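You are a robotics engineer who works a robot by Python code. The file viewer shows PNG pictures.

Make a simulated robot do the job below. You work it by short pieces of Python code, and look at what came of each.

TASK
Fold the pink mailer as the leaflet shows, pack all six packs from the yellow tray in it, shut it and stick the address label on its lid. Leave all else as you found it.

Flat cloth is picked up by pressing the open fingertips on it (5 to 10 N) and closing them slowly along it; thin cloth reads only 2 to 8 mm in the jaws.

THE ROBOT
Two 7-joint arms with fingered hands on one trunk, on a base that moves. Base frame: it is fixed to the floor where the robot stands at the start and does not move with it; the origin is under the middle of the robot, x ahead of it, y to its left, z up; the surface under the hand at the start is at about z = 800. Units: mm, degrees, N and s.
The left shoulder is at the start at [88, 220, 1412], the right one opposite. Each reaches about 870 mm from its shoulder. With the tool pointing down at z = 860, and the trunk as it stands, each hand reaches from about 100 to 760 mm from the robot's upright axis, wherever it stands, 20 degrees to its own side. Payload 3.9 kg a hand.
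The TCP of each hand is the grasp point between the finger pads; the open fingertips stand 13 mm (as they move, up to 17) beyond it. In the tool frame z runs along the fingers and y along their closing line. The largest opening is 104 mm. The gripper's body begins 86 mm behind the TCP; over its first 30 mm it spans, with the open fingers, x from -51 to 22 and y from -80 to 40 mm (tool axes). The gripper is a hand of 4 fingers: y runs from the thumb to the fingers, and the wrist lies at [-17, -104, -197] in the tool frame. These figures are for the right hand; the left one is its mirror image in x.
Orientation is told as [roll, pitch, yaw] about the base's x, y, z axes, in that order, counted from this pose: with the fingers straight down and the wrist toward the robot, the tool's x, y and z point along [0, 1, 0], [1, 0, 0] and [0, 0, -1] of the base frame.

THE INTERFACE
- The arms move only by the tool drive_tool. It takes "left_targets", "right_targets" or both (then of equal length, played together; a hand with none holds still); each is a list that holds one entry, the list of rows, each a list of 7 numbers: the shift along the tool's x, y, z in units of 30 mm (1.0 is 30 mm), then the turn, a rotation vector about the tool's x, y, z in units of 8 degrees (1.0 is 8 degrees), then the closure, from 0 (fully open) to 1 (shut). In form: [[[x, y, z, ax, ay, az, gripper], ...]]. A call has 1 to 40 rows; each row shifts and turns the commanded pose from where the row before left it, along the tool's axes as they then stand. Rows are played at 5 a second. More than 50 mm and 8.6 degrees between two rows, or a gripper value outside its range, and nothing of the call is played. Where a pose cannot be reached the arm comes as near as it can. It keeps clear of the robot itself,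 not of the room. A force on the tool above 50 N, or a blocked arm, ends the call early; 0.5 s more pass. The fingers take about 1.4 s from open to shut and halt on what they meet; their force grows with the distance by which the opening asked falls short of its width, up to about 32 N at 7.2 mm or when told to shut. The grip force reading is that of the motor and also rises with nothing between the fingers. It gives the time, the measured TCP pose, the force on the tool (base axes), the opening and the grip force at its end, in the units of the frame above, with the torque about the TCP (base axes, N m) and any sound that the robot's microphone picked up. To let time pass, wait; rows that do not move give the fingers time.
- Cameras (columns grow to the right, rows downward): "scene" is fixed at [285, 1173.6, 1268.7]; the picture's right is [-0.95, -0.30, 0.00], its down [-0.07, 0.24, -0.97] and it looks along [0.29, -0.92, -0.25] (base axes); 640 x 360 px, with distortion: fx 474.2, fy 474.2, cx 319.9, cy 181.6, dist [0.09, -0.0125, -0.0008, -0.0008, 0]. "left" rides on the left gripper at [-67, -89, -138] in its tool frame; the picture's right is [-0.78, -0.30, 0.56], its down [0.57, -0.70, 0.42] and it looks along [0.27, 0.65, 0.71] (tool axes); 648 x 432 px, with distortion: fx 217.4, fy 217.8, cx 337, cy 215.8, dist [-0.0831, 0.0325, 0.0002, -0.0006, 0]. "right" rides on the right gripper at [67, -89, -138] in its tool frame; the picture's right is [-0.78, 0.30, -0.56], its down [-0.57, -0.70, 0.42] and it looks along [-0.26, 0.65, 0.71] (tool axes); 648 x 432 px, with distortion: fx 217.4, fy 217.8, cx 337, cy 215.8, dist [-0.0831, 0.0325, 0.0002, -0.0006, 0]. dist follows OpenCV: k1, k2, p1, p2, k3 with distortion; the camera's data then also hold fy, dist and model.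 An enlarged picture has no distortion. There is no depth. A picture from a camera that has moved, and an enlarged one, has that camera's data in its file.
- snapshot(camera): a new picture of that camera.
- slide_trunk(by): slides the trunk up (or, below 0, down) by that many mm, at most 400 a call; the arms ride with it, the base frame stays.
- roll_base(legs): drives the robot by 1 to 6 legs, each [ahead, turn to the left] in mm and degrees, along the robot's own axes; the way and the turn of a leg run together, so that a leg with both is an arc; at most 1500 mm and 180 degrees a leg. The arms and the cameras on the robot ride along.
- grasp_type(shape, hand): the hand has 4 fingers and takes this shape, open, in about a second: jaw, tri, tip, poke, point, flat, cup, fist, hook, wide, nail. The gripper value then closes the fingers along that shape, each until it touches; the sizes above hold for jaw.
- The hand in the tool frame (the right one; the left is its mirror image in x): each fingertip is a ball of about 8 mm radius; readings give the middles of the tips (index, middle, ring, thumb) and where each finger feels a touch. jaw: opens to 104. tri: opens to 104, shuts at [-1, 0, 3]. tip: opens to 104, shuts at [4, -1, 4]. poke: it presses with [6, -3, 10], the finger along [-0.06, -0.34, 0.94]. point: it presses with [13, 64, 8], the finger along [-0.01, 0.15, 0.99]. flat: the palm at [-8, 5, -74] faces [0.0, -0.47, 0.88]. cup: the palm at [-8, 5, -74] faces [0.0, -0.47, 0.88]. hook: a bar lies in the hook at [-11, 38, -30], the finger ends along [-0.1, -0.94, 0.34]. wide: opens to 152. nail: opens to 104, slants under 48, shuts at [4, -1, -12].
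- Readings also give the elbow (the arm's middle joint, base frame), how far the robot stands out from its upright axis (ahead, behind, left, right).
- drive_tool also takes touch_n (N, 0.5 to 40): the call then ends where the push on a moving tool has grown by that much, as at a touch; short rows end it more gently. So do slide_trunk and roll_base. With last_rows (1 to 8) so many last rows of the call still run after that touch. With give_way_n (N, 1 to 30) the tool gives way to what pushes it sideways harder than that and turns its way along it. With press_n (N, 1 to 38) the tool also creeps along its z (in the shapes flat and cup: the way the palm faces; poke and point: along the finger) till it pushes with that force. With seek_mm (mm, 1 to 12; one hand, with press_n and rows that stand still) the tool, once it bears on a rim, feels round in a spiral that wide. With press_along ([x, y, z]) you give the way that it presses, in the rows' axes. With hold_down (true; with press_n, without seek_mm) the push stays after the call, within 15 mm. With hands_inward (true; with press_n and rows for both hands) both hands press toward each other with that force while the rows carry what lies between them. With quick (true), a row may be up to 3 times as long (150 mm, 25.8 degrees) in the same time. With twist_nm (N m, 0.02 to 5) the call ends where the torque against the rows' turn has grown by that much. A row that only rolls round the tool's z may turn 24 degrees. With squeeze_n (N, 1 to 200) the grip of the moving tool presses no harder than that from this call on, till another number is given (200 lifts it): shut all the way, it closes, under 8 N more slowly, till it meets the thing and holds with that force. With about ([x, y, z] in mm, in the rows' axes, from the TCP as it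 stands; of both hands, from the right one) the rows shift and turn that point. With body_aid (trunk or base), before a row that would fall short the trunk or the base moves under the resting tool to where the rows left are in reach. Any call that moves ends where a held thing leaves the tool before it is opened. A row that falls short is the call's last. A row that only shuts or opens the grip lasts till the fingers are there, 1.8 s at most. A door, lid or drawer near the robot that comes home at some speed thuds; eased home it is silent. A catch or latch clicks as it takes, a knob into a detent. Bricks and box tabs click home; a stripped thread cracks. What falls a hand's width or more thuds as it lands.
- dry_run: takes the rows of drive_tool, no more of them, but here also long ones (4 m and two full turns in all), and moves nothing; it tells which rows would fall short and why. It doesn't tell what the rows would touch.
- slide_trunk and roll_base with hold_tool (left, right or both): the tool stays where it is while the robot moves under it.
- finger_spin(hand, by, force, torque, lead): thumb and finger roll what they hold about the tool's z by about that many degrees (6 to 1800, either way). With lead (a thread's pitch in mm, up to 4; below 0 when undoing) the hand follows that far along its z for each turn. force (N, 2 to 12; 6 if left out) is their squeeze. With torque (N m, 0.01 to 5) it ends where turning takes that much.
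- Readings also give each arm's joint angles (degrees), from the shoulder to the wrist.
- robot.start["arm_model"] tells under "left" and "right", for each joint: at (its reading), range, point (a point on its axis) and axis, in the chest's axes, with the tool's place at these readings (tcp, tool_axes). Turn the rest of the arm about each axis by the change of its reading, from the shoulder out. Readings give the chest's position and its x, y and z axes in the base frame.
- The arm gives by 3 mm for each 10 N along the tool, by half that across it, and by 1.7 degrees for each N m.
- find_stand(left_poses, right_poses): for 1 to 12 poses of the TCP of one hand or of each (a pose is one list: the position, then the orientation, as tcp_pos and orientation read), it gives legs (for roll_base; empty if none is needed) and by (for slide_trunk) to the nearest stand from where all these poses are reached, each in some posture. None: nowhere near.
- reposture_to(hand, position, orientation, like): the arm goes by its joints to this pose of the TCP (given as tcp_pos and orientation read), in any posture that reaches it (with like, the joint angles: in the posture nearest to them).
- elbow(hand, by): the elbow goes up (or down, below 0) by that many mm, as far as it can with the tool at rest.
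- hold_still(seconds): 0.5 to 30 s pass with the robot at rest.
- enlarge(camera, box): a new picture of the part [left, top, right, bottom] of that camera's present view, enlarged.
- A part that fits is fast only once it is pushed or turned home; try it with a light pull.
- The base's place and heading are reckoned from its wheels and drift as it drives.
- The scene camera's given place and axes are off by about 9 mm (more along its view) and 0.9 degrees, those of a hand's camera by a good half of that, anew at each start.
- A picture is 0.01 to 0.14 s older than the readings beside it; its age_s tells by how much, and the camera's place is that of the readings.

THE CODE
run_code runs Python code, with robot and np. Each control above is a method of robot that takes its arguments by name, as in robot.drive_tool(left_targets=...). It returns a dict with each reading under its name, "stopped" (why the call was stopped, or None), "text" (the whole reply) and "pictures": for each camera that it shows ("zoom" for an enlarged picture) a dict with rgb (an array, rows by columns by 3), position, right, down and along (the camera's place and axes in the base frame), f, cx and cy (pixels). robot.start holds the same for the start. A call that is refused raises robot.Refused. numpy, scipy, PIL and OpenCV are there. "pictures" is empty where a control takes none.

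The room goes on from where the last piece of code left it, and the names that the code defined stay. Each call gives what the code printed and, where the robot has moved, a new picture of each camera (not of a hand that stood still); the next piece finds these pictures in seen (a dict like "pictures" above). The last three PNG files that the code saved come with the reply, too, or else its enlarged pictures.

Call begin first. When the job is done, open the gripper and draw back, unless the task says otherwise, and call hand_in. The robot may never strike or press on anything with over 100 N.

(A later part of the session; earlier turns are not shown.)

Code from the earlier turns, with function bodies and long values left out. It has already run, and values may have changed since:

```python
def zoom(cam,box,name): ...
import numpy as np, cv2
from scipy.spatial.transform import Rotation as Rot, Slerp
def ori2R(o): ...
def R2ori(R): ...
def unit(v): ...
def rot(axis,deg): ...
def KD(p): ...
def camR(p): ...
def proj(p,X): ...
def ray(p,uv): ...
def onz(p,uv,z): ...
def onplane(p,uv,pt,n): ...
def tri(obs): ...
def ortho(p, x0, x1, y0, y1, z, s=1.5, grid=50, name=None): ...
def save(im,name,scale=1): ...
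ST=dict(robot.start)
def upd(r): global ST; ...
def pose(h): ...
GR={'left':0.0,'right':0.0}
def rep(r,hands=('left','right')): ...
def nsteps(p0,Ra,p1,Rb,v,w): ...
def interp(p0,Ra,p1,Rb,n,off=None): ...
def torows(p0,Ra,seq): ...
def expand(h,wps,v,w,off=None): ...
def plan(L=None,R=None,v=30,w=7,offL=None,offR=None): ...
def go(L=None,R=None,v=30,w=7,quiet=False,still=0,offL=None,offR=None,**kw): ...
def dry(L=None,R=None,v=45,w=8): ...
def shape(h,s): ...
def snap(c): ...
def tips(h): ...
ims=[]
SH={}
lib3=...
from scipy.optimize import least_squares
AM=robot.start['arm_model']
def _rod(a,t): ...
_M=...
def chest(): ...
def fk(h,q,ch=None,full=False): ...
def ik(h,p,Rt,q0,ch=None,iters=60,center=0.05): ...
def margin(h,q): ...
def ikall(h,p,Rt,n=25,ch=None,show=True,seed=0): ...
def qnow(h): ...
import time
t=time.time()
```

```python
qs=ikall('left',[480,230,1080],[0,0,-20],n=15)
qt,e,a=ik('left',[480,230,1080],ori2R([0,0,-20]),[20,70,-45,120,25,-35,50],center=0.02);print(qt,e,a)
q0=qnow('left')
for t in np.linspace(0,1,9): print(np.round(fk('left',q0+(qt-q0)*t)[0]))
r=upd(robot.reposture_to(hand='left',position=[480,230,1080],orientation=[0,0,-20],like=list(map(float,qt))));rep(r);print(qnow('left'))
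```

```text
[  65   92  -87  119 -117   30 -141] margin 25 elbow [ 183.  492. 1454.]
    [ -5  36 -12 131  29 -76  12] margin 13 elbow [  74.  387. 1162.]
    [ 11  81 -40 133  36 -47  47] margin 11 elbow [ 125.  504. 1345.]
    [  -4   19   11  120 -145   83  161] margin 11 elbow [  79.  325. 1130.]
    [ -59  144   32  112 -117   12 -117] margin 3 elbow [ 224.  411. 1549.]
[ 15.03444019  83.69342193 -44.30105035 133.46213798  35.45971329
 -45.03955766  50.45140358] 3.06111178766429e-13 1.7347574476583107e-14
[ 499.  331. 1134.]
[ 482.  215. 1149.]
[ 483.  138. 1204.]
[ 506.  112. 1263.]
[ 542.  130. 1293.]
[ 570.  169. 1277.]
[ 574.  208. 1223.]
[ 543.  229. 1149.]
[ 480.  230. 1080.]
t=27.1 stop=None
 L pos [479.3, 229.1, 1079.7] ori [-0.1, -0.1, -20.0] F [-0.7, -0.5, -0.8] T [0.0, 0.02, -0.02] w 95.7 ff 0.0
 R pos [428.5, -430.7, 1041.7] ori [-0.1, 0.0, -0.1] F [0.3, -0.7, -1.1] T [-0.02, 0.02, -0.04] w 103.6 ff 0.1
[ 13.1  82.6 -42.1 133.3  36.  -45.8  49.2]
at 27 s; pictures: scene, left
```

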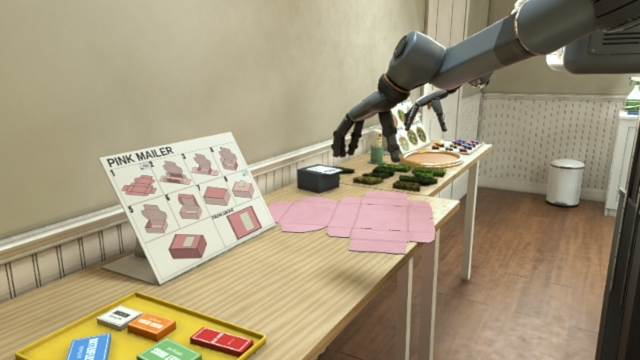

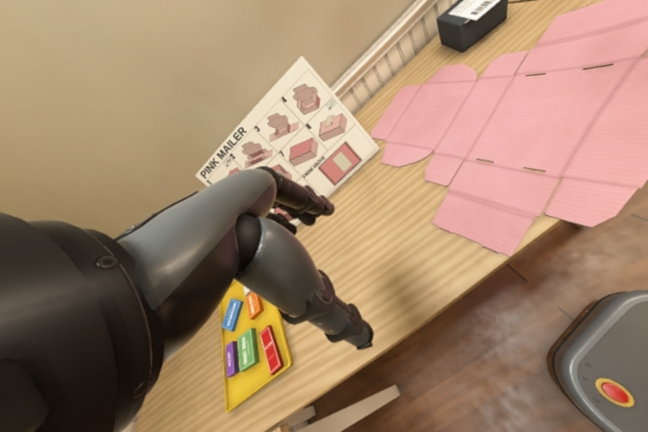

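```python
print(ST['left_fingertips'])
shape('left','point'); print(ST['left_fingertips'])
def tipoff(h,i=0): return np.array(ST[h+'_fingertips'][i],float)
def at(h,pt,o,off=None):
    Rm=ori2R(o) if np.ndim(o)==1 else o
    off=tipoff(h) if off is None else np.array(off,float)
    return (np.array(pt,float)-Rm@off,Rm)
o=[0,0,-30]
r=go(L=[at('left',[540,170,900],o),at('left',[540,170,830],o)],v=30)
print(tips('left'))
r=go(L=[at('left',[540,170,795],o)],v=2,touch_n=2)
print(tips('left'))
```

```text
[[-12.3, 54.6, 4.1], [11.1, 59.0, 4.0], [34.6, 59.9, -0.4], [0.3, -59.7, 0.4]]
[[-13.1, 62.5, 0.5], [10.2, -7.2, -54.2], [29.8, -10.1, -57.5], [-19.9, 33.0, -27.3]]
t=33.2 stop=None
 L pos [492.6, 212.3, 830.5] ori [0.2, 0.2, -29.8] F [0.1, -0.7, -0.4] T [0.0, -0.01, -0.03] w 0.1 ff 0.1
  * left joints allow a turn about the tool's z of: [20.0, -190.0]
[[537.76838817 172.2680282  827.65079943]
 [492.36326731 224.76841943 887.2603953 ]
 [499.28353428 244.06709256 891.34342363]
 [509.53331628 180.71927425 855.92794843]]
t=36.5 stop=stopped in row 14 (left hand): the force on the tool changed by as much as was asked; the commanded pose now lies on the row's line, as far along as the tool got
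 L pos [494.2, 212.9, 808.6] ori [0.0, 0.1, -30.2] F [-1.0, -0.4, -0.1] T [-0.02, -0.02, 0.01] w 96.0 ff 0.1
  * left joints allow a turn about the tool's z of: [20.0, -120.0]
  * stopped in row 14 (left hand): the force on the tool changed by as much as was asked; the commanded pose now lies on the row's line, as far along as the tool got
  !! left off by 11.4 mm 0.2 deg [-0.8  2.7 11. ]
[[542.34881206 170.18232179 809.48986826]
 [494.06424115 225.59074302 865.31143281]
 [501.1198933  244.85645133 869.3177099 ]
 [510.91902577 181.30124994 834.14707756]]
at 36 s; pictures: scene, left
```

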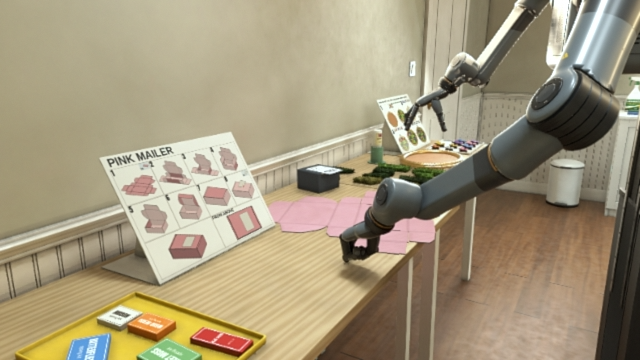

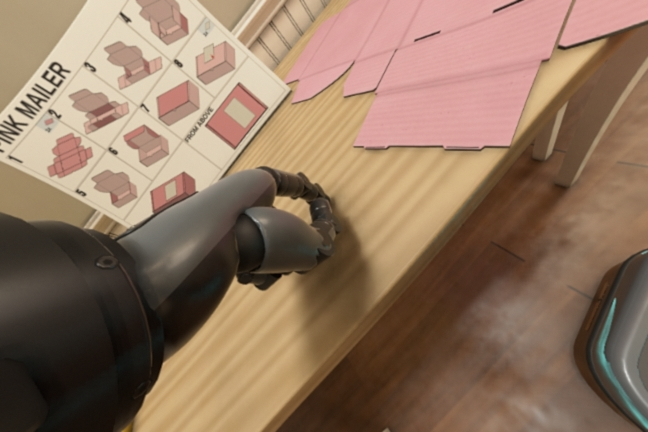

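```python
print(ST['left_fingertips'])
za=zoom('left',[340,90,530,190],'z1.png')
zb=zoom('left',[345,120,420,170],'z2.png')
zc=zoom('left',[480,0,648,100],'z3.png')
```

```text
[[-12.7, 63.1, -1.0], [10.9, -6.6, -56.7], [31.1, -10.2, -60.7], [-18.9, 30.3, -25.6]]
at 36 s; pictures: z1.png, z2.png, z3.png
```

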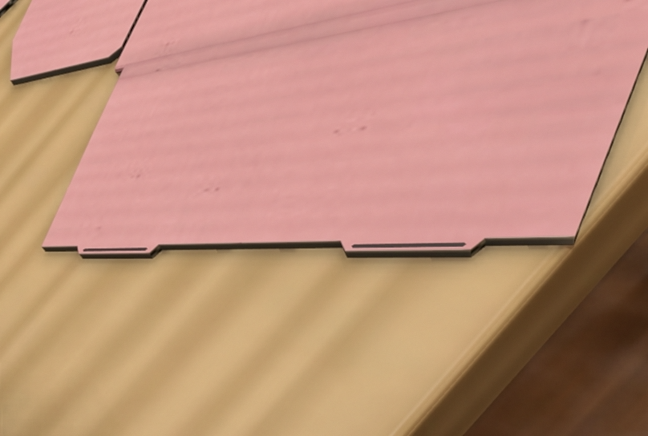

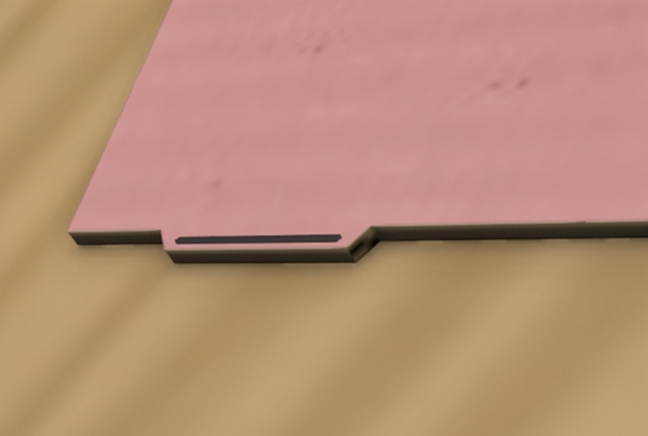

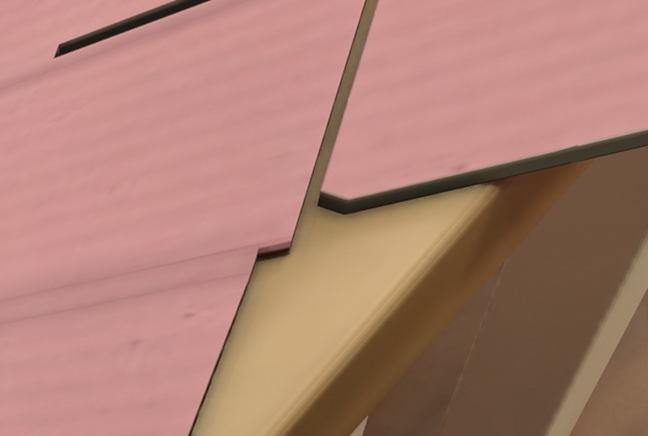

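```python
r=go(L=[([490,210,1000],None)],v=35,quiet=True)
r=upd(robot.roll_base(legs=[[-60,0],[0,-12.2]]));rep(r);print(ST['robot x, y, heading'])
shape('left','fist');shape('right','fist')
print(qnow('left'),qnow('right'))
print(ST['left_fingertips'],ST['right_fingertips'])
```

```text
t=40.5 stop=None
 L pos [464.8, 101.2, 998.4] ori [0.0, 0.0, -42.4] F [-0.3, 0.2, -0.7] T [-0.03, 0.0, 0.0] w 96.0 ff 0.1
 R pos [266.9, -511.5, 1039.6] ori [0.1, 0.0, -12.3] F [0.3, -0.2, 0.0] T [0.02, 0.03, -0.01] w 103.4 ff 0.0
[-60.8, -3.7, -12.1]
[ 16.2  71.3 -51.7 121.3  33.5 -38.7  35.4] [-28.1 112.4 -24.8 115.1 -14.2  -9.6 118.9]
[[-8.5, -4.7, -55.9], [11.2, -6.6, -56.3], [30.5, -10.2, -61.1], [-20.6, 17.2, -18.3]] [[7.7, -4.8, -54.6], [-11.1, -7.0, -53.2], [-29.9, -11.2, -55.7], [23.2, 20.5, -19.3]]
at 44 s; pictures: scene, right, left
```

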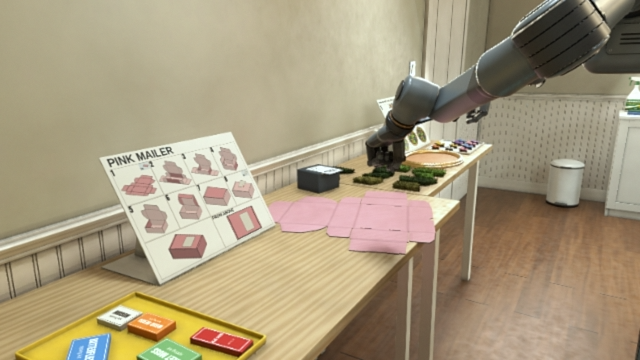

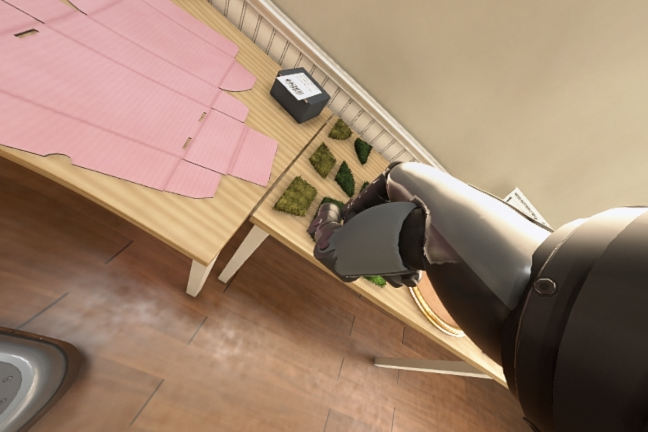

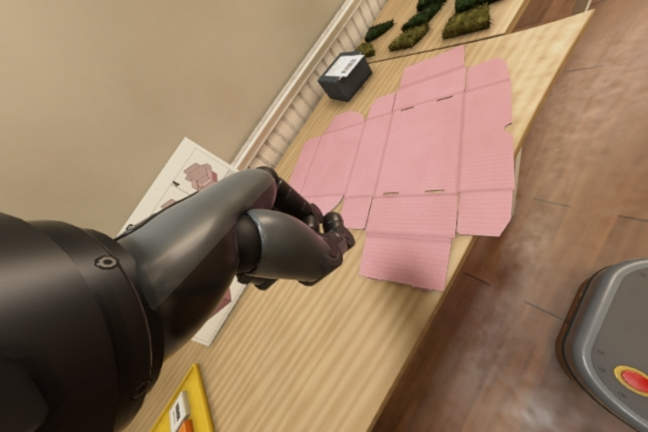

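```python
def view(h):
    r=robot.snapshot(camera=h); p=dict(r['pictures'][h]); p['tcp'],p['R']=pose(h); p['hand']=h; return p
VL=[];VR=[]
for pos,o in (([500,0,1030],[0,0,-10]),([560,-30,1000],[0,10,15]),([600,40,1020],[0,0,-45]),([560,-60,1040],[10,15,-70]),([450,-60,980],[-10,-5,-15])):
    r=go(L=[(pos,o)],v=35,still=2,quiet=True); print(r['stopped'],ST['left_tcp_pos'],ST['left_orientation'],qnow('left')); VL.append(view('left'))
r=go(L=[([480,180,1020],[0,0,-30])],v=35,quiet=True)
for pos,o in (([480,-380,1030],[0,0,10]),([540,-360,1000],[0,10,-10]),([580,-400,1020],[0,0,45]),([520,-300,1040],[-10,15,70]),([450,-300,980],[10,-5,20])):
    r=go(R=[(pos,o)],v=35,still=2,quiet=True); print(r['stopped'],ST['right_tcp_pos'],ST['right_orientation'],qnow('right')); VR.append(view('right'))
save(np.vstack([np.hstack([ortho(p,320,940,-500,140,803,s=0.6,grid=100) for p in V[:3]]) for V in (VL,VR)]+[np.hstack([ortho(p,320,940,-500,140,803,s=0.6,grid=100) for p in (VL[3],VL[4],VR[4])])]),'z1.png')
```

```text
None [500.1, 1.8, 1031.0] [0.3, 0.0, -10.1] [ 25.   42.8 -52.1 113.2  11.7 -75.1  66.6]
None [558.9, -31.5, 998.4] [0.1, 10.2, 15.1] [ 37.   25.1 -49.7  85.6  17.9 -85.6  79.6]
None [600.1, 39.5, 1021.8] [0.0, -0.2, -44.9] [ 35.8  50.2 -49.   93.7  52.4 -47.2  12.7]
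None [559.9, -58.8, 1039.6] [9.9, 15.0, -70.2] [ 53.2  38.5 -62.1  89.5  56.4 -63.5  -3.2]
None [451.0, -60.9, 979.0] [-10.0, -5.1, -14.9] [ 13.4  34.1 -53.6 109.4  -3.3 -59.2  68.9]
None [480.2, -379.4, 1029.4] [0.1, -0.1, 10.2] [ 33.5  66.2 -54.  102.6  50.8 -40.5  28.1]
None [540.8, -360.5, 999.3] [-0.2, 9.9, -10.2] [ 44.4  46.9 -57.2  81.7  45.3 -57.8  44.5]
None [579.3, -400.3, 1021.6] [0.0, -0.1, 45.2] [ 55.4  39.7 -47.6  48.   95.7 -58.  -55. ]
None [519.3, -298.9, 1039.1] [-9.5, 14.8, 70.0] [ 54.   49.4 -60.2  86.2  80.2 -61.2 -44.8]
None [452.0, -299.7, 980.3] [9.7, -5.3, 19.8] [ 23.7  59.1 -49.5 103.3  57.9 -32.4  13.4]
at 67 s; pictures: scene, right, left, z1.png
```

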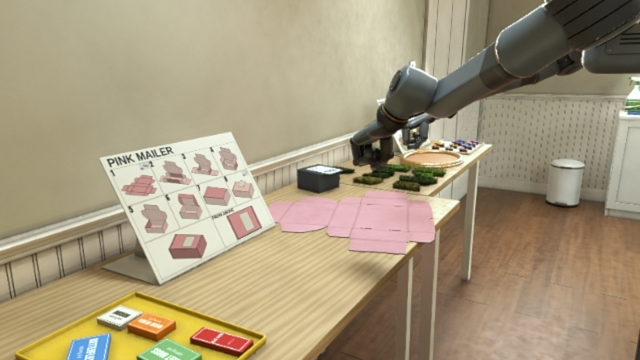

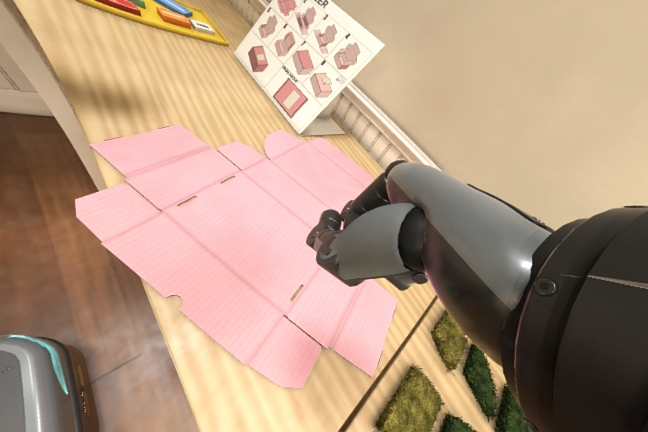

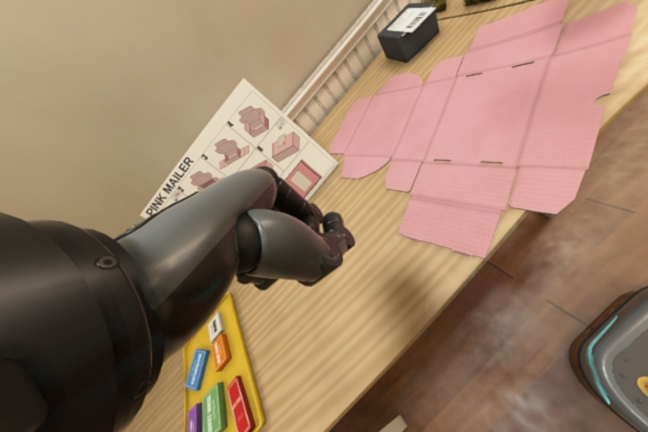

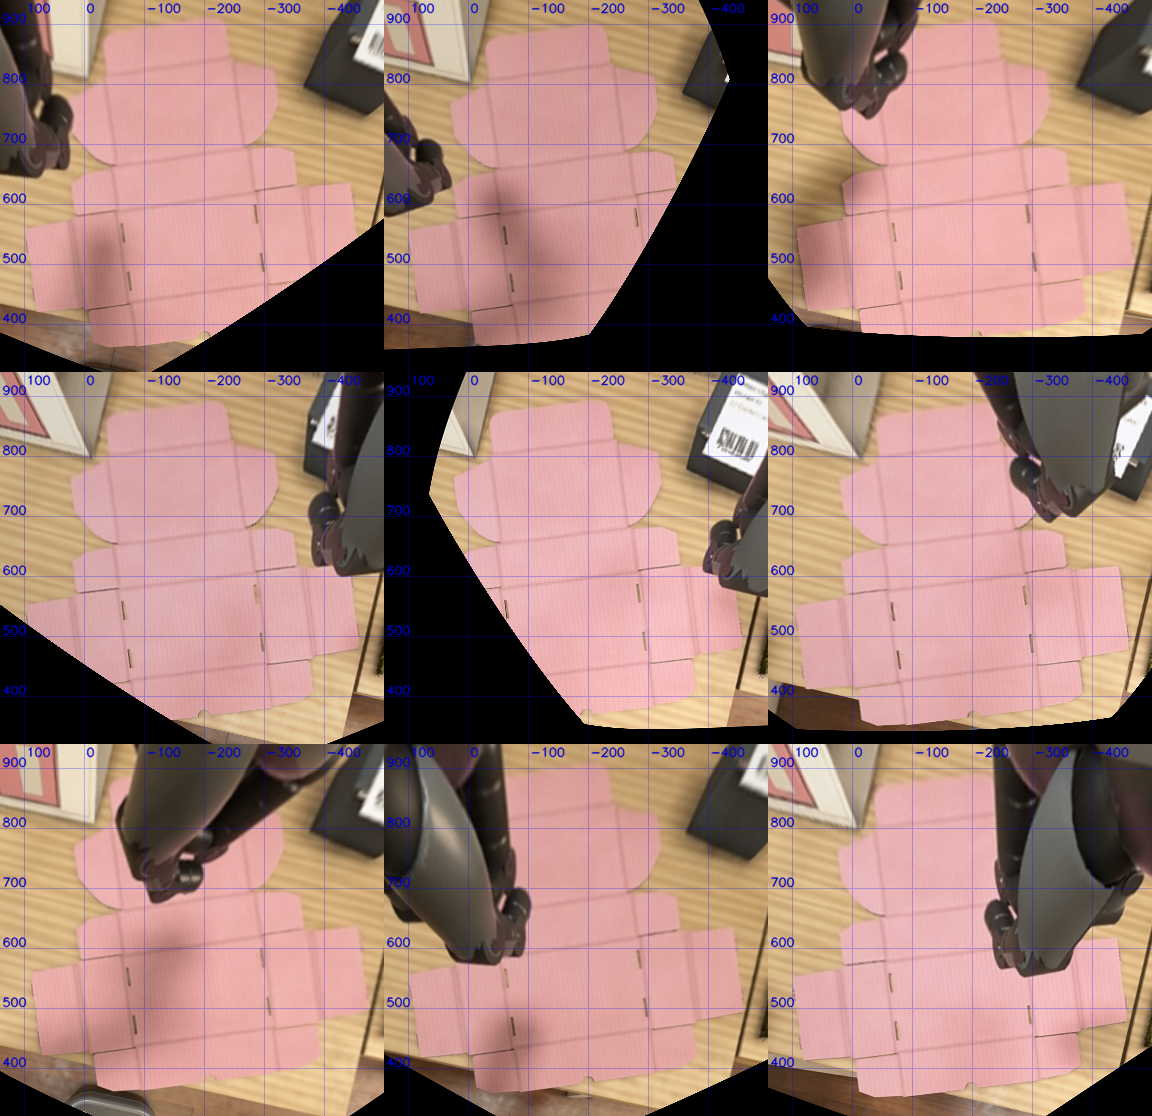

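```python
X0,X1,Y0,Y1,S_=300,960,-520,160,2
def pk(im):
    f=im.astype(np.float32)+1
    return np.clip((np.log(f[...,2]/f[...,1])+0.25)/0.3,0,1.2)   # pink vs wood
allV=VL+VR
for k in('left','right'):
    pass
O=[ortho(p,X0,X1,Y0,Y1,803,s=S_,grid=0) for p in allV]
save(ortho(VR[2],X0,X1,Y0,Y1,803,s=1.6,grid=50),'z1.png')
save(np.hstack([(pk(O[i])*200).astype(np.uint8) for i in(2,5)]),'z2.png',0.5)
```

```text
at 67 s; pictures: z1.png, z2.png
```

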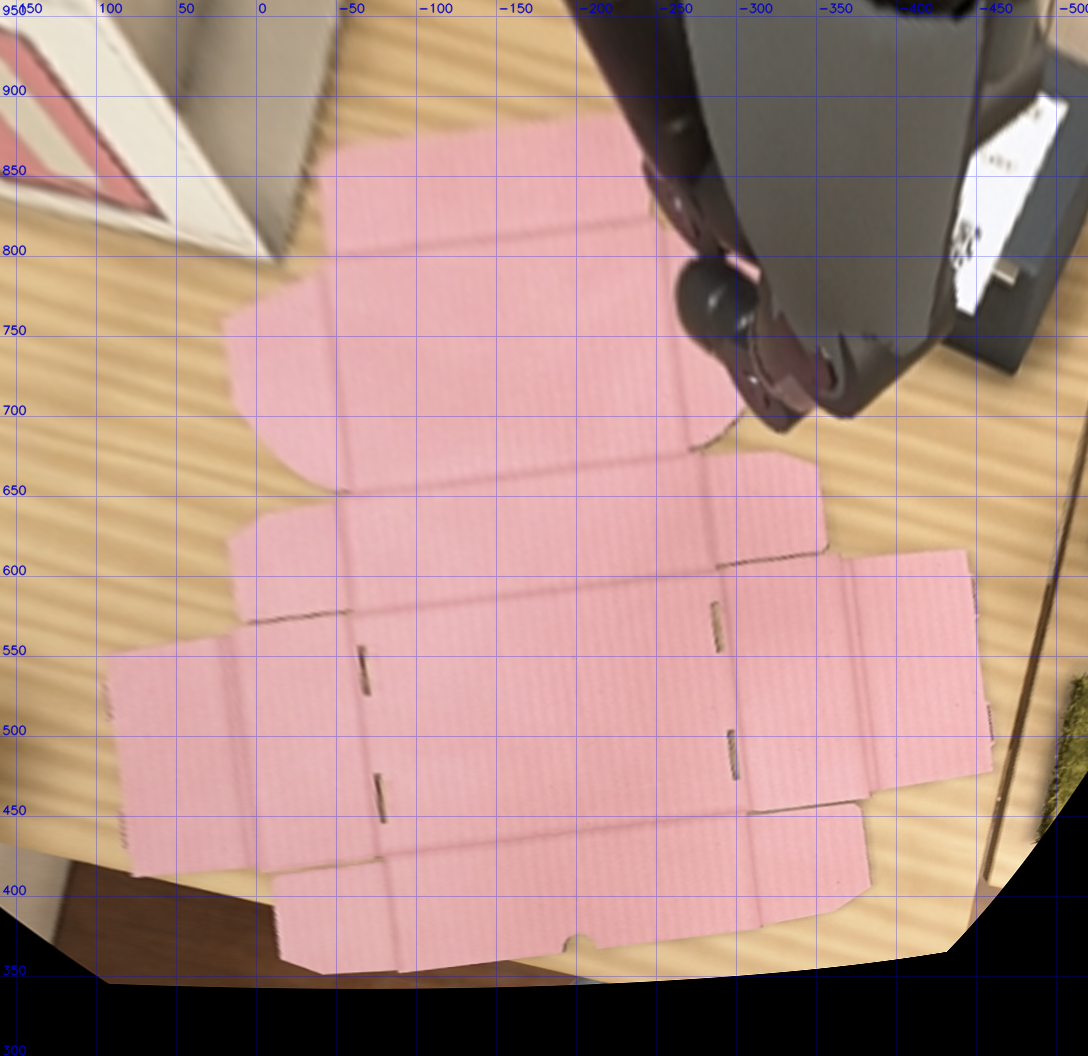

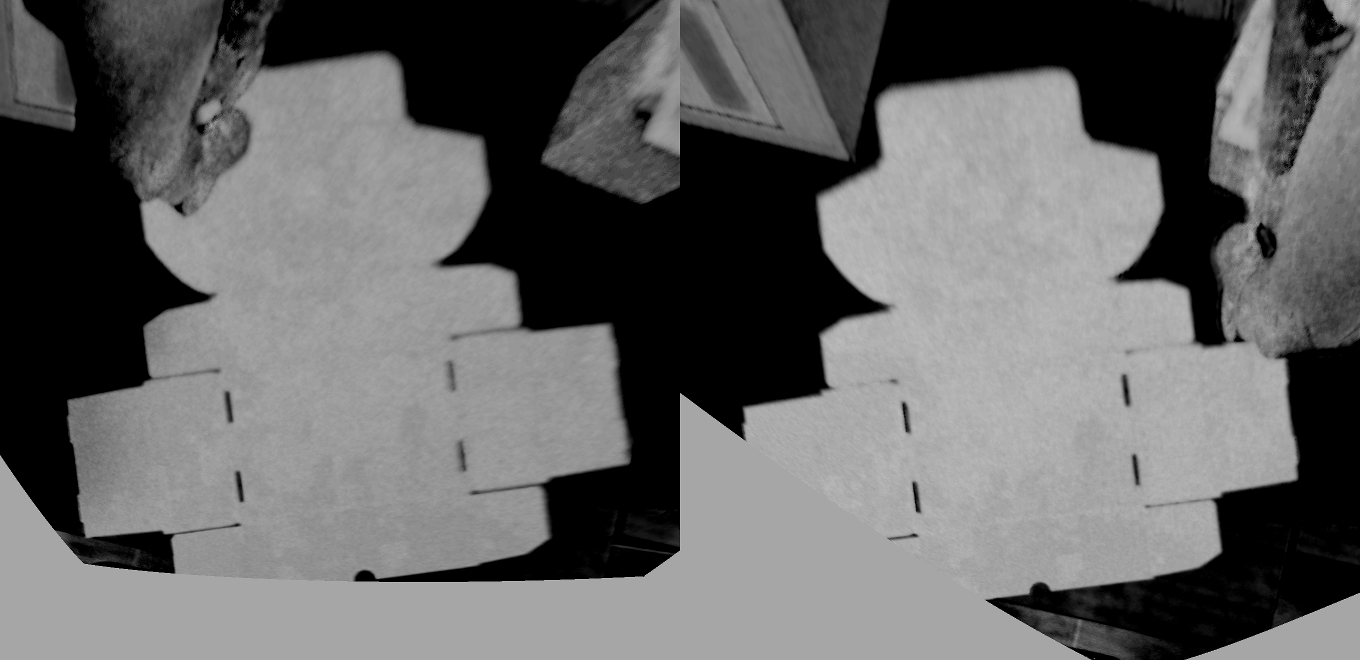

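```python
PK=[cv2.GaussianBlur(pk(o),(0,0),1.5) for o in O]
def w2p(x,y): return (Y1-y)*S_,(X1-x)*S_
def p2w(u,v): return X1-v/S_,Y1-u/S_
# landmarks: (ref view, x, y)
LM=[(7,541,-67),(7,461,-77),(7,568,-288),(7,489,-298),(7,552,94),(7,412,77),(7,616,-444),(7,478,-460),(7,370,-202),(7,400,-377),(7,625,14),(7,668,-345),(7,650,-45),(7,757,21),(7,457,-377),(7,565,8),
    (5,890,-225),(5,870,-40),(5,803,-316),(5,680,-275),(5,822,-248)]
obs=[];hw=30
for j,(rv,x,y) in enumerate(LM):
    u,v=map(int,w2p(x,y)); T=PK[rv][v-hw:v+hw+1,u-hw:u+hw+1]
    row=[]
    for i in range(len(allV)):
        m=40; v0=max(v-hw-m,0);u0=max(u-hw-m,0)
        I=PK[i][v0:v+hw+m+1,u0:u+hw+m+1]
        c=cv2.matchTemplate(I,T,cv2.TM_CCOEFF_NORMED); _,mx,_,(a,b)=cv2.minMaxLoc(c)
        if mx<(0.86 if j<4 else 0.96) or not(0<a<c.shape[1]-1 and 0<b<c.shape[0]-1): continue
        da=0.5*(c[b,a-1]-c[b,a+1])/(c[b,a-1]-2*c[b,a]+c[b,a+1]); db=0.5*(c[b-1,a]-c[b+1,a])/(c[b-1,a]-2*c[b,a]+c[b+1,a])
        patch=O[i][v0+b:v0+b+2*hw,u0+a:u0+a+2*hw]
        if (patch.sum(2)<5).any(): continue
        xw,yw=p2w(u0+a+da+hw,v0+b+db+hw)
        obs.append((i,j,proj(allV[i],[xw,yw,803])[0])); row.append(i)
    print(j,row)
CAL={'left':np.zeros(6),'right':np.zeros(6)}
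def corr(p,h=None,c=None):
    h=h or p['hand']; c=CAL[h] if c is None else c
    q=dict(p); M=camR(p)
    q['position']=np.array(p['position'])+M.T@c[:3]
    M2=Rot.from_rotvec(np.radians(c[3:])).as_matrix()@M
    q['right'],q['down'],q['along']=M2; return q
def res(x):
    cl,cr=x[:6],x[6:12]; L=x[12:].reshape(-1,2)
    Vc=[corr(p,c=cl if p['hand']=='left' else cr) for p in allV]
    e=[ (onz(Vc[i],uv,803)[0,:2]-L[j]) for i,j,uv in obs]
    return np.r_[np.concatenate(e),cl[:3]/4,cl[3:]/0.5,cr[:3]/4,cr[3:]/0.5]
x0=np.r_[np.zeros(12),np.array([l[1:] for l in LM],float).ravel()]
s=least_squares(res,x0,loss='soft_l1',f_scale=1.0)
print(np.round(s.x[:12],2)); e=res(s.x)[:-12].reshape(-1,2); print('rms',np.sqrt((e**2).mean()),np.median(np.abs(e)))
for i in range(10):
    ee=np.array([e[k] for k,o in enumerate(obs) if o[0]==i]); print(i,len(ee),np.round(ee.mean(0),1),np.round(ee.std(0),1))
print(np.round(s.x[12:].reshape(-1,2),1))
```

```text
0 [0, 1, 2, 3, 4, 5, 7, 8, 9]
1 [0, 1, 2, 3, 4, 5, 7, 8, 9]
2 [0, 1, 2, 3, 4, 5, 6, 7, 8]
3 [0, 2, 3, 4, 5, 6, 7, 8, 9]
4 [0, 1, 2, 3, 4, 5, 7, 8, 9]
5 [0, 1, 3, 4, 7, 8, 9]
6 [0, 2, 3, 4, 8]
7 [2, 3, 4, 5, 6, 7, 8, 9]
8 [3, 4, 5, 7, 8, 9]
9 [2, 4, 5, 6, 7, 8, 9]
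10 [0, 2, 3, 5, 7, 8, 9]
11 [0, 1, 2, 3, 4, 5, 6, 7, 8]
12 [0, 1, 2, 3, 5, 6, 7, 8, 9]
13 [1, 3, 5, 6, 7, 9]
14 [2, 3, 4, 5, 6, 7, 8, 9]
15 [0, 1, 2, 3, 5, 7, 8, 9]
16 [0, 1, 2, 4, 5, 6, 9]
17 [0, 1, 3, 5, 6, 7, 9]
18 [0, 1, 2, 3, 4, 5, 6, 8]
19 [0, 1, 2, 3, 4, 5, 6, 7]
20 [0, 1, 2, 4, 5]
[ 3.76 -3.63 -4.17  0.38 -0.59 -0.63  5.99  1.03  2.73 -0.04  0.26  0.16]
rms 2.4848955392616174 0.4270467714002706
0 16 [ 0.7 -0.4] [0.6 0.3]
1 14 [-0.   0.8] [0.7 0.6]
2 17 [-0.7  0.1] [0.3 0.4]
3 18 [ 0.1 -0.5] [0.6 0.3]
4 16 [-1.5 -1.9] [3.7 6.7]
5 19 [ 0.2 -1.4] [1.4 4.4]
6 12 [0.3 0.9] [0.5 0.7]
7 17 [-0.2 -0.6] [0.5 0.5]
8 16 [ 0.3 -0.1] [0.4 0.4]
9 15 [ 0.4 -0.4] [0.8 5.1]
[[ 544.4  -68. ]
 [ 464.3  -78.4]
 [ 572.7 -289.3]
 [ 492.9 -299.6]
 [ 554.9   92.5]
 [ 415.1   75.9]
 [ 621.6 -445.7]
 [ 484.5 -463.3]
 [ 373.6 -203.9]
 [ 404.4 -379.2]
 [ 628.8   12.5]
 [ 673.2 -346.1]
 [ 653.9  -45.8]
 [ 760.7   20. ]
 [ 461.9 -378.5]
 [ 568.4    7.1]
 [ 891.2 -228. ]
 [ 870.9  -43.1]
 [ 805.7 -319. ]
 [ 682.6 -277.4]
 [ 823.9 -250.1]]
at 67 s; pictures: none, as the robot has not moved
```

```python
obs=[o for o,ee in zip(obs,e) if np.linalg.norm(ee)<3]
s=least_squares(res,s.x,loss='soft_l1',f_scale=1.0)
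CAL['left'],CAL['right']=s.x[:6].copy(),s.x[6:12].copy(); print(CAL)
L=s.x[12:].reshape(-1,2)
lib4=r'''
class Fr:
    def __init__(s,x,y,yaw,z=800.): s.o=np.array([x,y,z],float); s.yaw=yaw; s.R=rot([0,0,1],yaw)
    def w(s,p): return s.o+np.array(p,float)@s.R.T
    def l(s,p): return (np.array(p,float)-s.o)@s.R
    def Rw(s,o): return s.R@(ori2R(o) if np.ndim(o)==1 else np.array(o))
    def __repr__(s): return 'Fr(%.1f,%.1f,%.2f)'%(s.o[0],s.o[1],s.yaw)
def inF(p,F):
    q=dict(p); q['position']=F.l(p['position'])
    for k in('right','down','along'): q[k]=np.array(p[k])@F.R
    return q
def cam(h):
    p=dict(robot.snapshot(camera=h)['pictures'][h]); p['hand']=h
    return corr(p) if h in CAL else p
def camz(h,box):
    p=dict(robot.enlarge(camera=h,box=[int(b) for b in box])['pictures']['zoom']); p['hand']=h
    return corr(p) if h in CAL else p
'''
open('lib4.py','w').write(lib4); exec(lib4)
c=L[:4].mean(0); d=(L[0]+L[1]-L[2]-L[3])/2; yaw=np.degrees(np.arctan2(d[1],d[0]))-90
B=Fr(c[0],c[1],yaw); print(B)
Os=[ortho(inF(corr(p),B),-170,400,-300,300,3,s=2,grid=0) for p in allV]
A=np.stack(Os).astype(np.float32); ok=(A.sum(3)>330)
A[~ok]=np.nan
M=np.nan_to_num(np.nanmedian(A,0)).astype(np.uint8)
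im=M.copy()
for x in range(-150,400,50): cv2.line(im,(0,(400-x)*2),(14,(400-x)*2),(0,0,255),1); cv2.putText(im,str(x),(16,(400-x)*2+4),0,0.4,(0,0,200),1)
for y in range(-250,300,50): cv2.line(im,((300-y)*2,0),((300-y)*2,14),(0,0,255),1); cv2.putText(im,str(y),((300-y)*2-10,26),0,0.4,(0,0,200),1)
save(im,'z1.png')
g=M[...,1].astype(float)
from scipy.signal import find_peaks
from scipy.ndimage import gaussian_filter1d as gf
def prof(a,off):
    a=gf(a,1)-gf(a,10); return [round(off-i/2,1) for i in find_peaks(-a,prominence=2.5)[0]]
print('x creases',prof(g[:,500:560].mean(1),400))
print('y creases base',prof(g[760:840].mean(0),300))
print('y creases lid',prof(g[240:300].mean(0),300))
print('y creases back',prof(g[540:600].mean(0),300))
print('y creases front',prof(g[1000:1060].mean(0),300))
```

```text
{'left': array([ 3.71328754, -4.00472707, -4.21025764,  0.41763626, -0.59566246,
       -0.64770637]), 'right': array([6.20723048e+00, 5.40336738e-01, 2.73087384e+00, 2.16697208e-03,
       2.75869188e-01, 1.98961859e-01])}
Fr(518.6,-183.8,7.34)
code18:30: RuntimeWarning: All-NaN slice encountered
  M=np.nan_to_num(np.nanmedian(A,0)).astype(np.uint8)
x creases [np.float64(379.5), np.float64(300.0), np.float64(172.0), np.float64(150.0), np.float64(94.5), np.float64(76.5), np.float64(-55.0), np.float64(-75.5), np.float64(-115.0), np.float64(-151.0), np.float64(-161.0)]
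y creases base [np.float64(272.0), np.float64(258.0), np.float64(250.5), np.float64(243.0), np.float64(235.0), np.float64(220.5), np.float64(198.5), np.float64(191.5), np.float64(179.0), np.float64(171.0), np.float64(163.5), np.float64(140.5), np.float64(116.5), np.float64(101.0), np.float64(94.0), np.float64(79.0), np.float64(71.0), np.float64(63.5), np.float64(55.5), np.float64(48.5), np.float64(40.5), np.float64(33.0), np.float64(25.0), np.float64(17.5), np.float64(9.5), np.float64(2.0), np.float64(-6.0), np.float64(-13.5), np.float64(-21.0), np.float64(-29.0), np.float64(-36.5), np.float64(-44.0), np.float64(-52.0), np.float64(-59.0), np.float64(-66.5), np.float64(-74.5), np.float64(-82.0), np.float64(-105.0), np.float64(-119.0), np.float64(-148.5), np.float64(-156.5), np.float64(-171.5), np.float64(-193.5), np.float64(-200.5), np.float64(-221.5), np.float64(-228.5), np.float64(-259.5), np.float64(-274.5)]
y creases lid [np.float64(172.5), np.float64(156.0), np.float64(126.5), np.float64(105.0), np.float64(72.5), np.float64(-108.0), np.float64(-139.0), np.float64(-210.5), np.float64(-237.0), np.float64(-244.0), np.float64(-251.5), np.float64(-265.5), np.float64(-273.0), np.float64(-279.5), np.float64(-290.5), np.float64(-296.0)]
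y creases back [np.float64(187.0), np.float64(175.0), np.float64(167.0), np.float64(159.5), np.float64(144.5), np.float64(137.0), np.float64(113.5), np.float64(94.5), np.float64(86.5), np.float64(79.0), np.float64(63.5), np.float64(48.5), np.float64(40.5), np.float64(18.0), np.float64(-5.5), np.float64(-12.5), np.float64(-28.0), np.float64(-36.0), np.float64(-58.5), np.float64(-73.5), np.float64(-89.0), np.float64(-115.0), np.float64(-133.0), np.float64(-140.5), np.float64(-148.0), np.float64(-155.5), np.float64(-164.0), np.float64(-188.5)]
y creases front [np.float64(289.0), np.float64(283.5), np.float64(275.0), np.float64(266.5), np.float64(248.5), np.float64(227.5), np.float64(206.0), np.float64(186.5), np.float64(173.5), np.float64(158.0), np.float64(150.5), np.float64(143.5), np.float64(135.0), np.float64(112.5), np.float64(103.0), np.float64(95.5), np.float64(88.0), np.float64(80.5), np.float64(73.0), np.float64(65.5), np.float64(57.5), np.float64(50.0), np.float64(42.0), np.float64(34.5), np.float64(27.0), np.float64(19.5), np.float64(12.0), np.float64(4.5), np.float64(-3.0), np.float64(-10.5), np.float64(-18.0), np.float64(-25.5), np.float64(-33.5), np.float64(-41.0), np.float64(-48.5), np.float64(-56.5), np.float64(-64.0), np.float64(-71.5), np.float64(-79.0), np.float64(-87.0), np.float64(-94.5), np.float64(-102.0), np.float64(-115.5), np.float64(-153.0), np.float64(-183.0), np.float64(-188.0), np.float64(-215.5), np.float64(-262.0), np.float64(-269.0), np.float64(-281.0)]
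at 67 s; pictures: z1.png
```

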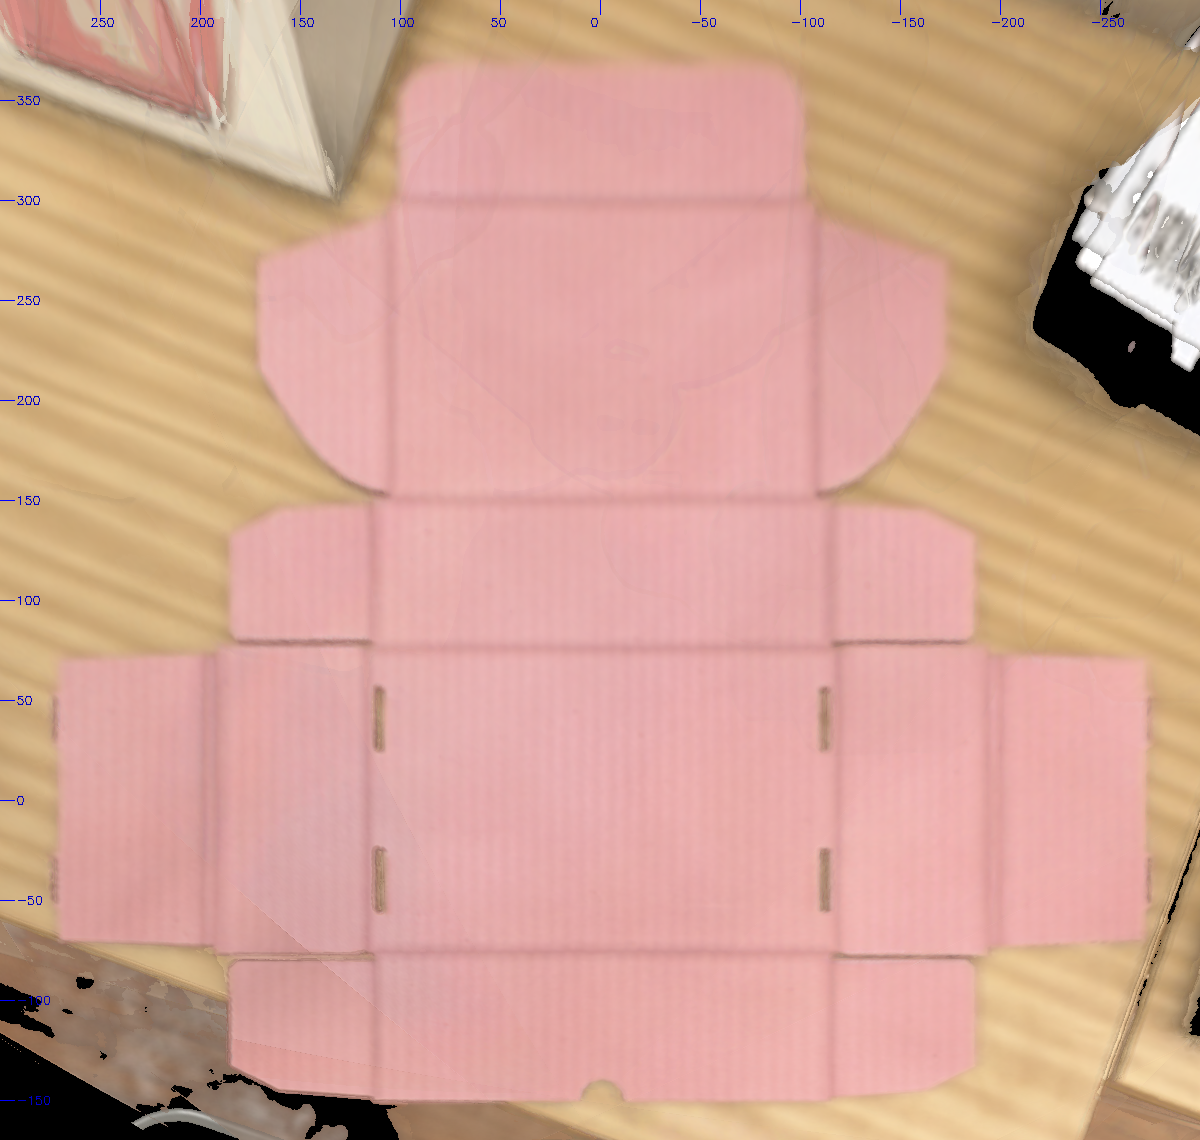

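```python
B=Fr(*B.w([0,-1,0])[:2],B.yaw)
TY=-12.3
T=Fr(388*np.cos(np.radians(TY)),388*np.sin(np.radians(TY)),TY)
Bt=Fr(*T.w([96,-15,0])[:2],TY);print(B,Bt)
shape('right','jaw')
r=go(R=[(B.w([10,0,120]),B.Rw([0,0,15])),(B.w([10,0,30]),None)],v=30,still=2)
print(ST['right_fingertips'])
r=go(R=[(B.w([10,0,8]),None)],v=2,touch_n=2)
print(B.l(tips('right')))
```

```text
Fr(518.8,-184.8,7.34) Fr(469.7,-117.8,-12.30)
t=70.3 stop=None
 R pos [526.5, -185.8, 828.5] ori [-0.1, 0.2, 22.3] F [-0.5, 0.0, -0.1] T [0.01, 0.01, -0.02] w 97.5 ff 0.1
  * right joints allow a turn about the tool's z of: [80.0, -10.0]
  !! right off by 3.5 mm 0.2 deg [-2.2 -2.3 -1.5]
[[11.6, 59.4, 3.1], [-11.3, 58.9, 4.2], [-35.2, 60.3, 0.5], [1.3, -60.3, 1.1]]
t=72.9 stop=stopped in row 10 (right hand): the force on the tool changed by as much as was asked; the commanded pose now lies on the row's line, as far along as the tool got
 R pos [529.8, -182.7, 814.8] ori [-0.1, 0.1, 22.3] F [0.9, 0.6, -0.6] T [-0.02, 0.0, -0.03] w 96.2 ff 0.1
  * right joints allow a turn about the tool's z of: [70.0, -10.0]
  * stopped in row 10 (right hand): the force on the tool changed by as much as was asked; the commanded pose now lies on the row's line, as far along as the tool got
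  !! right off by 6.9 mm 0.1 deg [1.1 0.8 6.8]
[[ 65.60039077  27.22028356  11.57609116]
 [ 71.60837533   5.12262258  11.81588398]
 [ 78.55348313 -17.75575949  14.25619369]
 [-47.38178768 -13.62391221  13.80297773]]
at 73 s; pictures: scene, right
```

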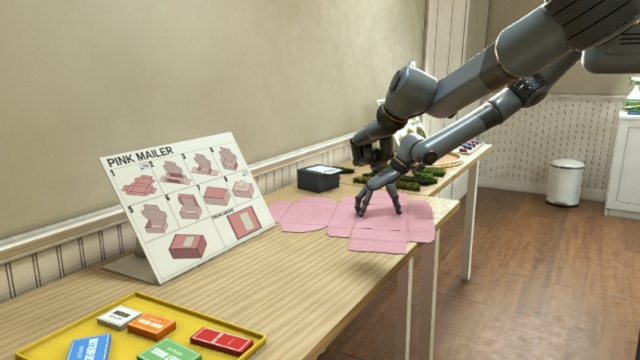

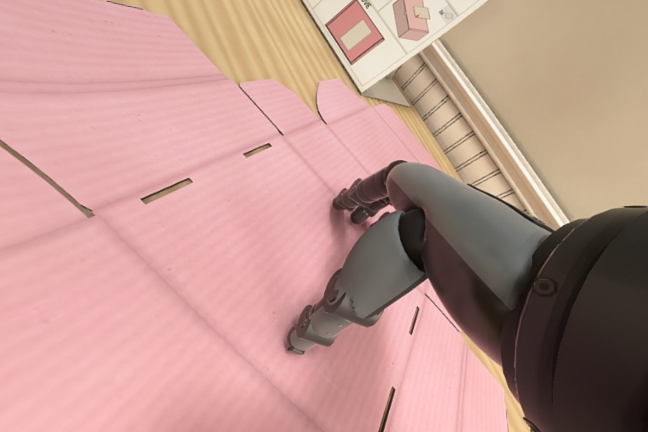

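```python
lib5=r'''
CMD={}
_meas=lambda h:(np.array(ST[h+'_tcp_pos'],float), ori2R(ST[h+'_orientation']))
def cpose(h):
    m=_meas(h)
    if h in CMD and np.linalg.norm(CMD[h][0]-m[0])<8 and np.degrees(np.linalg.norm(Rot.from_matrix(CMD[h][1].T@m[1]).as_rotvec()))<3: return CMD[h]
    return m
def expand(h,wps,v,w,off=None):
    p0,Ra=cpose(h); g=GR[h]; segs=[]
    for wp in wps:
        p1=p0 if wp[0] is None else np.array(wp[0],float)
        Rb=Ra if len(wp)<2 or wp[1] is None else (np.array(wp[1]) if np.ndim(wp[1])==2 else ori2R(wp[1]))
        if len(wp)>2 and wp[2] is not None: g=wp[2]
        segs.append((p0,Ra,p1,Rb,g,nsteps(p0,Ra,p1,Rb,v,w))); p0,Ra=p1,Rb
    return segs
FREF=None
def rep(r,hands=('left','right')):
    s='t=%.1f'%(r['time'])+(' STOP: '+r['stopped'][:110] if r['stopped'] else '')
    for h in hands:
        if h+'_tcp_pos' in r:
            p,Rm=pose(h); F=np.array(r[h+'_ft_force']); tp=tips(h)
            if FREF is not None: p=FREF.l(p); Rm=FREF.R.T@Rm; F=F@FREF.R; tp=FREF.l(tp)
            s+='\n %s p %s o %s F %s w %s ff %s idx %s th %s q %s'%(h[0].upper(),np.round(p,1).tolist(),np.round(R2ori(Rm),1).tolist(),np.round(F,1).tolist(),r[h+'_width'],r[h+'_finger_force'],np.round(tp[0]).astype(int).tolist(),np.round(tp[3]).astype(int).tolist(),np.round(qnow(h)).astype(int).tolist())
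    known=('time','left_','right_','trunk travel','robot x','stands out','chest ','left joints allow','right joints allow','stopped in row')
    for ln in r['text'].split('\n'):
        if ln.strip() and (not ln.startswith(known) or 'touch' in ln.split(':')[0]): s+='\n  * '+ln
    print(s)
def go(L=None,R=None,v=30,w=7,quiet=False,still=0,offL=None,offR=None,**kw):
    seq=plan(L,R,v,w,offL,offR)
    for h in seq: seq[h]+=[seq[h][-1]]*still
    rows={h:torows(*cpose(h),s) for h,s in seq.items()}
    N=len(next(iter(rows.values())))
    for i in range(0,N,40):
        r=upd(robot.drive_tool(**{h+'_targets':[x[i:i+40]] for h,x in rows.items()},**kw))
        for h,x in rows.items(): GR[h]=x[i:i+40][-1][6]
        short='out of reach' in r['text']
        if r['stopped'] or short: break
    for h,s in seq.items():
        if r['stopped'] or short or 'press_n' in kw or 'give_way_n' in kw: CMD.pop(h,None)
        else: CMD[h]=s[-1][:2]
    if not quiet or ((r['stopped'] or short) and quiet!=2):
        rep(r,list(seq))
        for h,s in seq.items():
            p,Rm=pose(h); e=np.linalg.norm(p-s[-1][0]); a=np.degrees(np.linalg.norm(Rot.from_matrix(Rm.T@s[-1][1]).as_rotvec()))
            if e>2.5 or a>1.5: print('  !! %s off by %.1f mm %.1f deg'%(h,e,a),np.round((p-s[-1][0])@(FREF.R if FREF else np.eye(3)),1))
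    return r
def dry(L=None,R=None,v=45,w=8):
    hs={h:x for h,x in (('left',L),('right',R)) if x}
    rows={h:torows(*cpose(h),[(s[2],s[3],s[4]) for s in expand(h,x,v,w)]) for h,x in hs.items()}
    r=robot.dry_run(**{h+'_targets':[x] for h,x in rows.items()})
    print(r['text'].split('\n')[0] if r['text'].startswith('every') else r['text']); return r
'''
open('lib5.py','w').write(lib5); exec(lib5)
FREF=B
r=go(R=[(None,rot(B.R[:,1],-0.8)@pose('right')[1])],still=4,press_n=7)
p,Rm=pose('right'); pl=B.l(p); Rl=B.R.T@Rm
r=go(R=[(Bt.w(pl),Bt.R@Rl)],v=5,w=1.5,press_n=7)
FREF=Bt; rep(r)
```

```text
t=76.3
 R p [10.9, 1.2, 13.9] o [-0.3, -1.2, 15.1] F [-1.9, -0.7, 8.0] w 97.4 ff 0.1 idx [65, 28, 12] th [-48, -13, 12] q [36, 17, -62, 52, 34, -24, 16]
  * right_touch: [-, [-10.4, 62.1, 11.5], -, -]
t=80.1
 R p [-29.1, 67.5, 13.5] o [-0.6, -1.4, -4.6] F [2.1, -3.7, 8.1] w 95.4 ff 0.3 idx [31, 74, 12] th [-87, 72, 12] q [19, 6, -50, 60, -11, -38, 50]
  * right_touch: [-, [-8.6, 62.8, 11.8], -, [-0.1, -58.7, 8.9]]
  !! right off by 2.8 mm 0.4 deg [ 0.4 -2.8 -0.4]
t=80.1
 L p [-53.1, 294.4, 220.6] o [0.1, 0.0, -17.8] F [0.1, 0.0, 0.8] w 0.0 ff 0.0 idx [-60, 288, 276] th [-44, 269, 239] q [5, 80, -40, 122, 34, -37, 43]
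 R p [12.2, -1.3, 13.5] o [-0.6, -1.4, 15.0] F [3.3, -2.8, 8.1] w 95.4 ff 0.3 idx [67, 25, 12] th [-44, -16, 12] q [19, 6, -50, 60, -11, -38, 50]
  * right_touch: [-, [-8.6, 62.8, 11.8], -, [-0.1, -58.7, 8.9]]
at 80 s; pictures: scene, right
```

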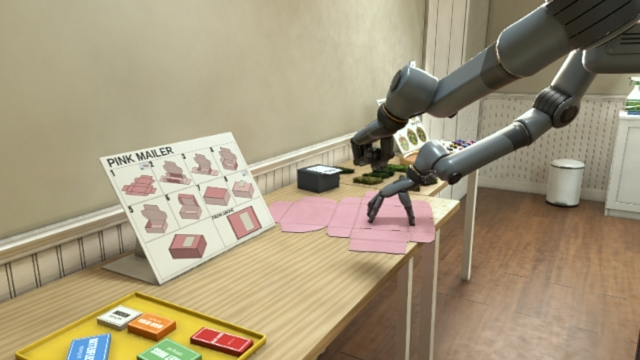

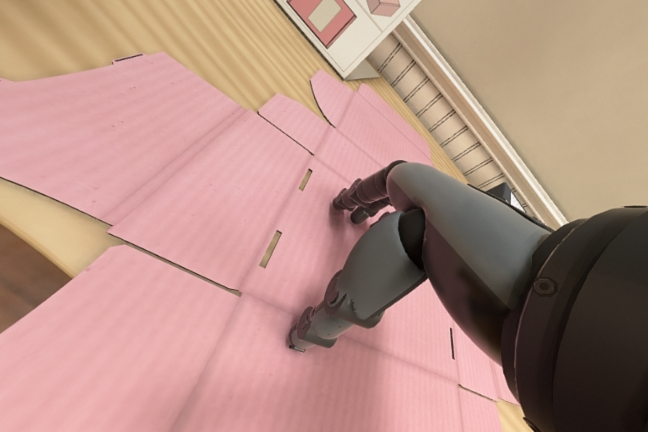

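```python
FREF=B
p,Rm=pose('right')
r=go(R=[(p+[0,0,70],None)],v=20,quiet=True)
shape('right','flat'); r=go(R=[(None,None)],still=3,quiet=True); print(ST['right_fingertips'])
FL_R=np.array(ST['right_fingertips'])
Rm=B.Rw([0,-3,5])
r=go(R=[at('right',B.w([20,-60,50]),Rm,FL_R[1]),at('right',B.w([20,-60,20]),Rm,FL_R[1])],v=25)
r=go(R=[at('right',B.w([20,-60,4]),Rm,FL_R[1])],v=2,touch_n=2)
r=go(R=[(None,None)],still=5,press_n=6,press_along=[0,0,1])
print(B.l(tips('right')))
```

```text
[[16.6, 94.9, -23.4], [-11.6, 105.4, -20.6], [-38.5, 96.6, -22.8], [40.8, 56.1, -46.5]]
t=85.6
 R p [-85.6, -55.0, -9.7] o [0.1, -2.1, 5.0] F [-0.2, -0.1, 0.1] w 95.8 ff 0.2 idx [6, -30, 18] th [-35, -10, 39] q [16, 28, -54, 69, 10, -24, 34]
  !! right off by 4.5 mm 0.9 deg [-0.8  2.5 -3.6]
t=87.1 STOP: stopped in row 5 (right hand): the force on the tool changed by as much as was asked; the commanded pose now l
 R p [-85.8, -56.4, -14.7] o [-0.1, -2.5, 4.9] F [-1.0, -0.6, 1.6] w 95.8 ff 0.1 idx [5, -31, 13] th [-35, -11, 34] q [16, 27, -53, 68, 9, -22, 34]
  * right_touch: [-, [-11.0, 105.9, -13.3], -, -]
  !! right off by 7.5 mm 0.5 deg [-1.   1.1  7.4]
t=88.8
 R p [-85.6, -55.4, -16.9] o [0.2, -3.0, 5.0] F [0.2, -0.0, 3.3] w 95.8 ff 0.0 idx [5, -30, 12] th [-36, -10, 33] q [16, 27, -53, 67, 9, -21, 34]
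  * right_touch: [-, [-10.4, 106.9, -15.2], -, -]
[[  5.33277038 -30.22065784  11.95745306]
 [ 20.56004673 -56.39417945  10.23500659]
 [ 12.61102427 -85.59460676  10.79006215]
 [-35.779753   -10.27882475  32.614261  ]]
at 89 s; pictures: scene, right
```

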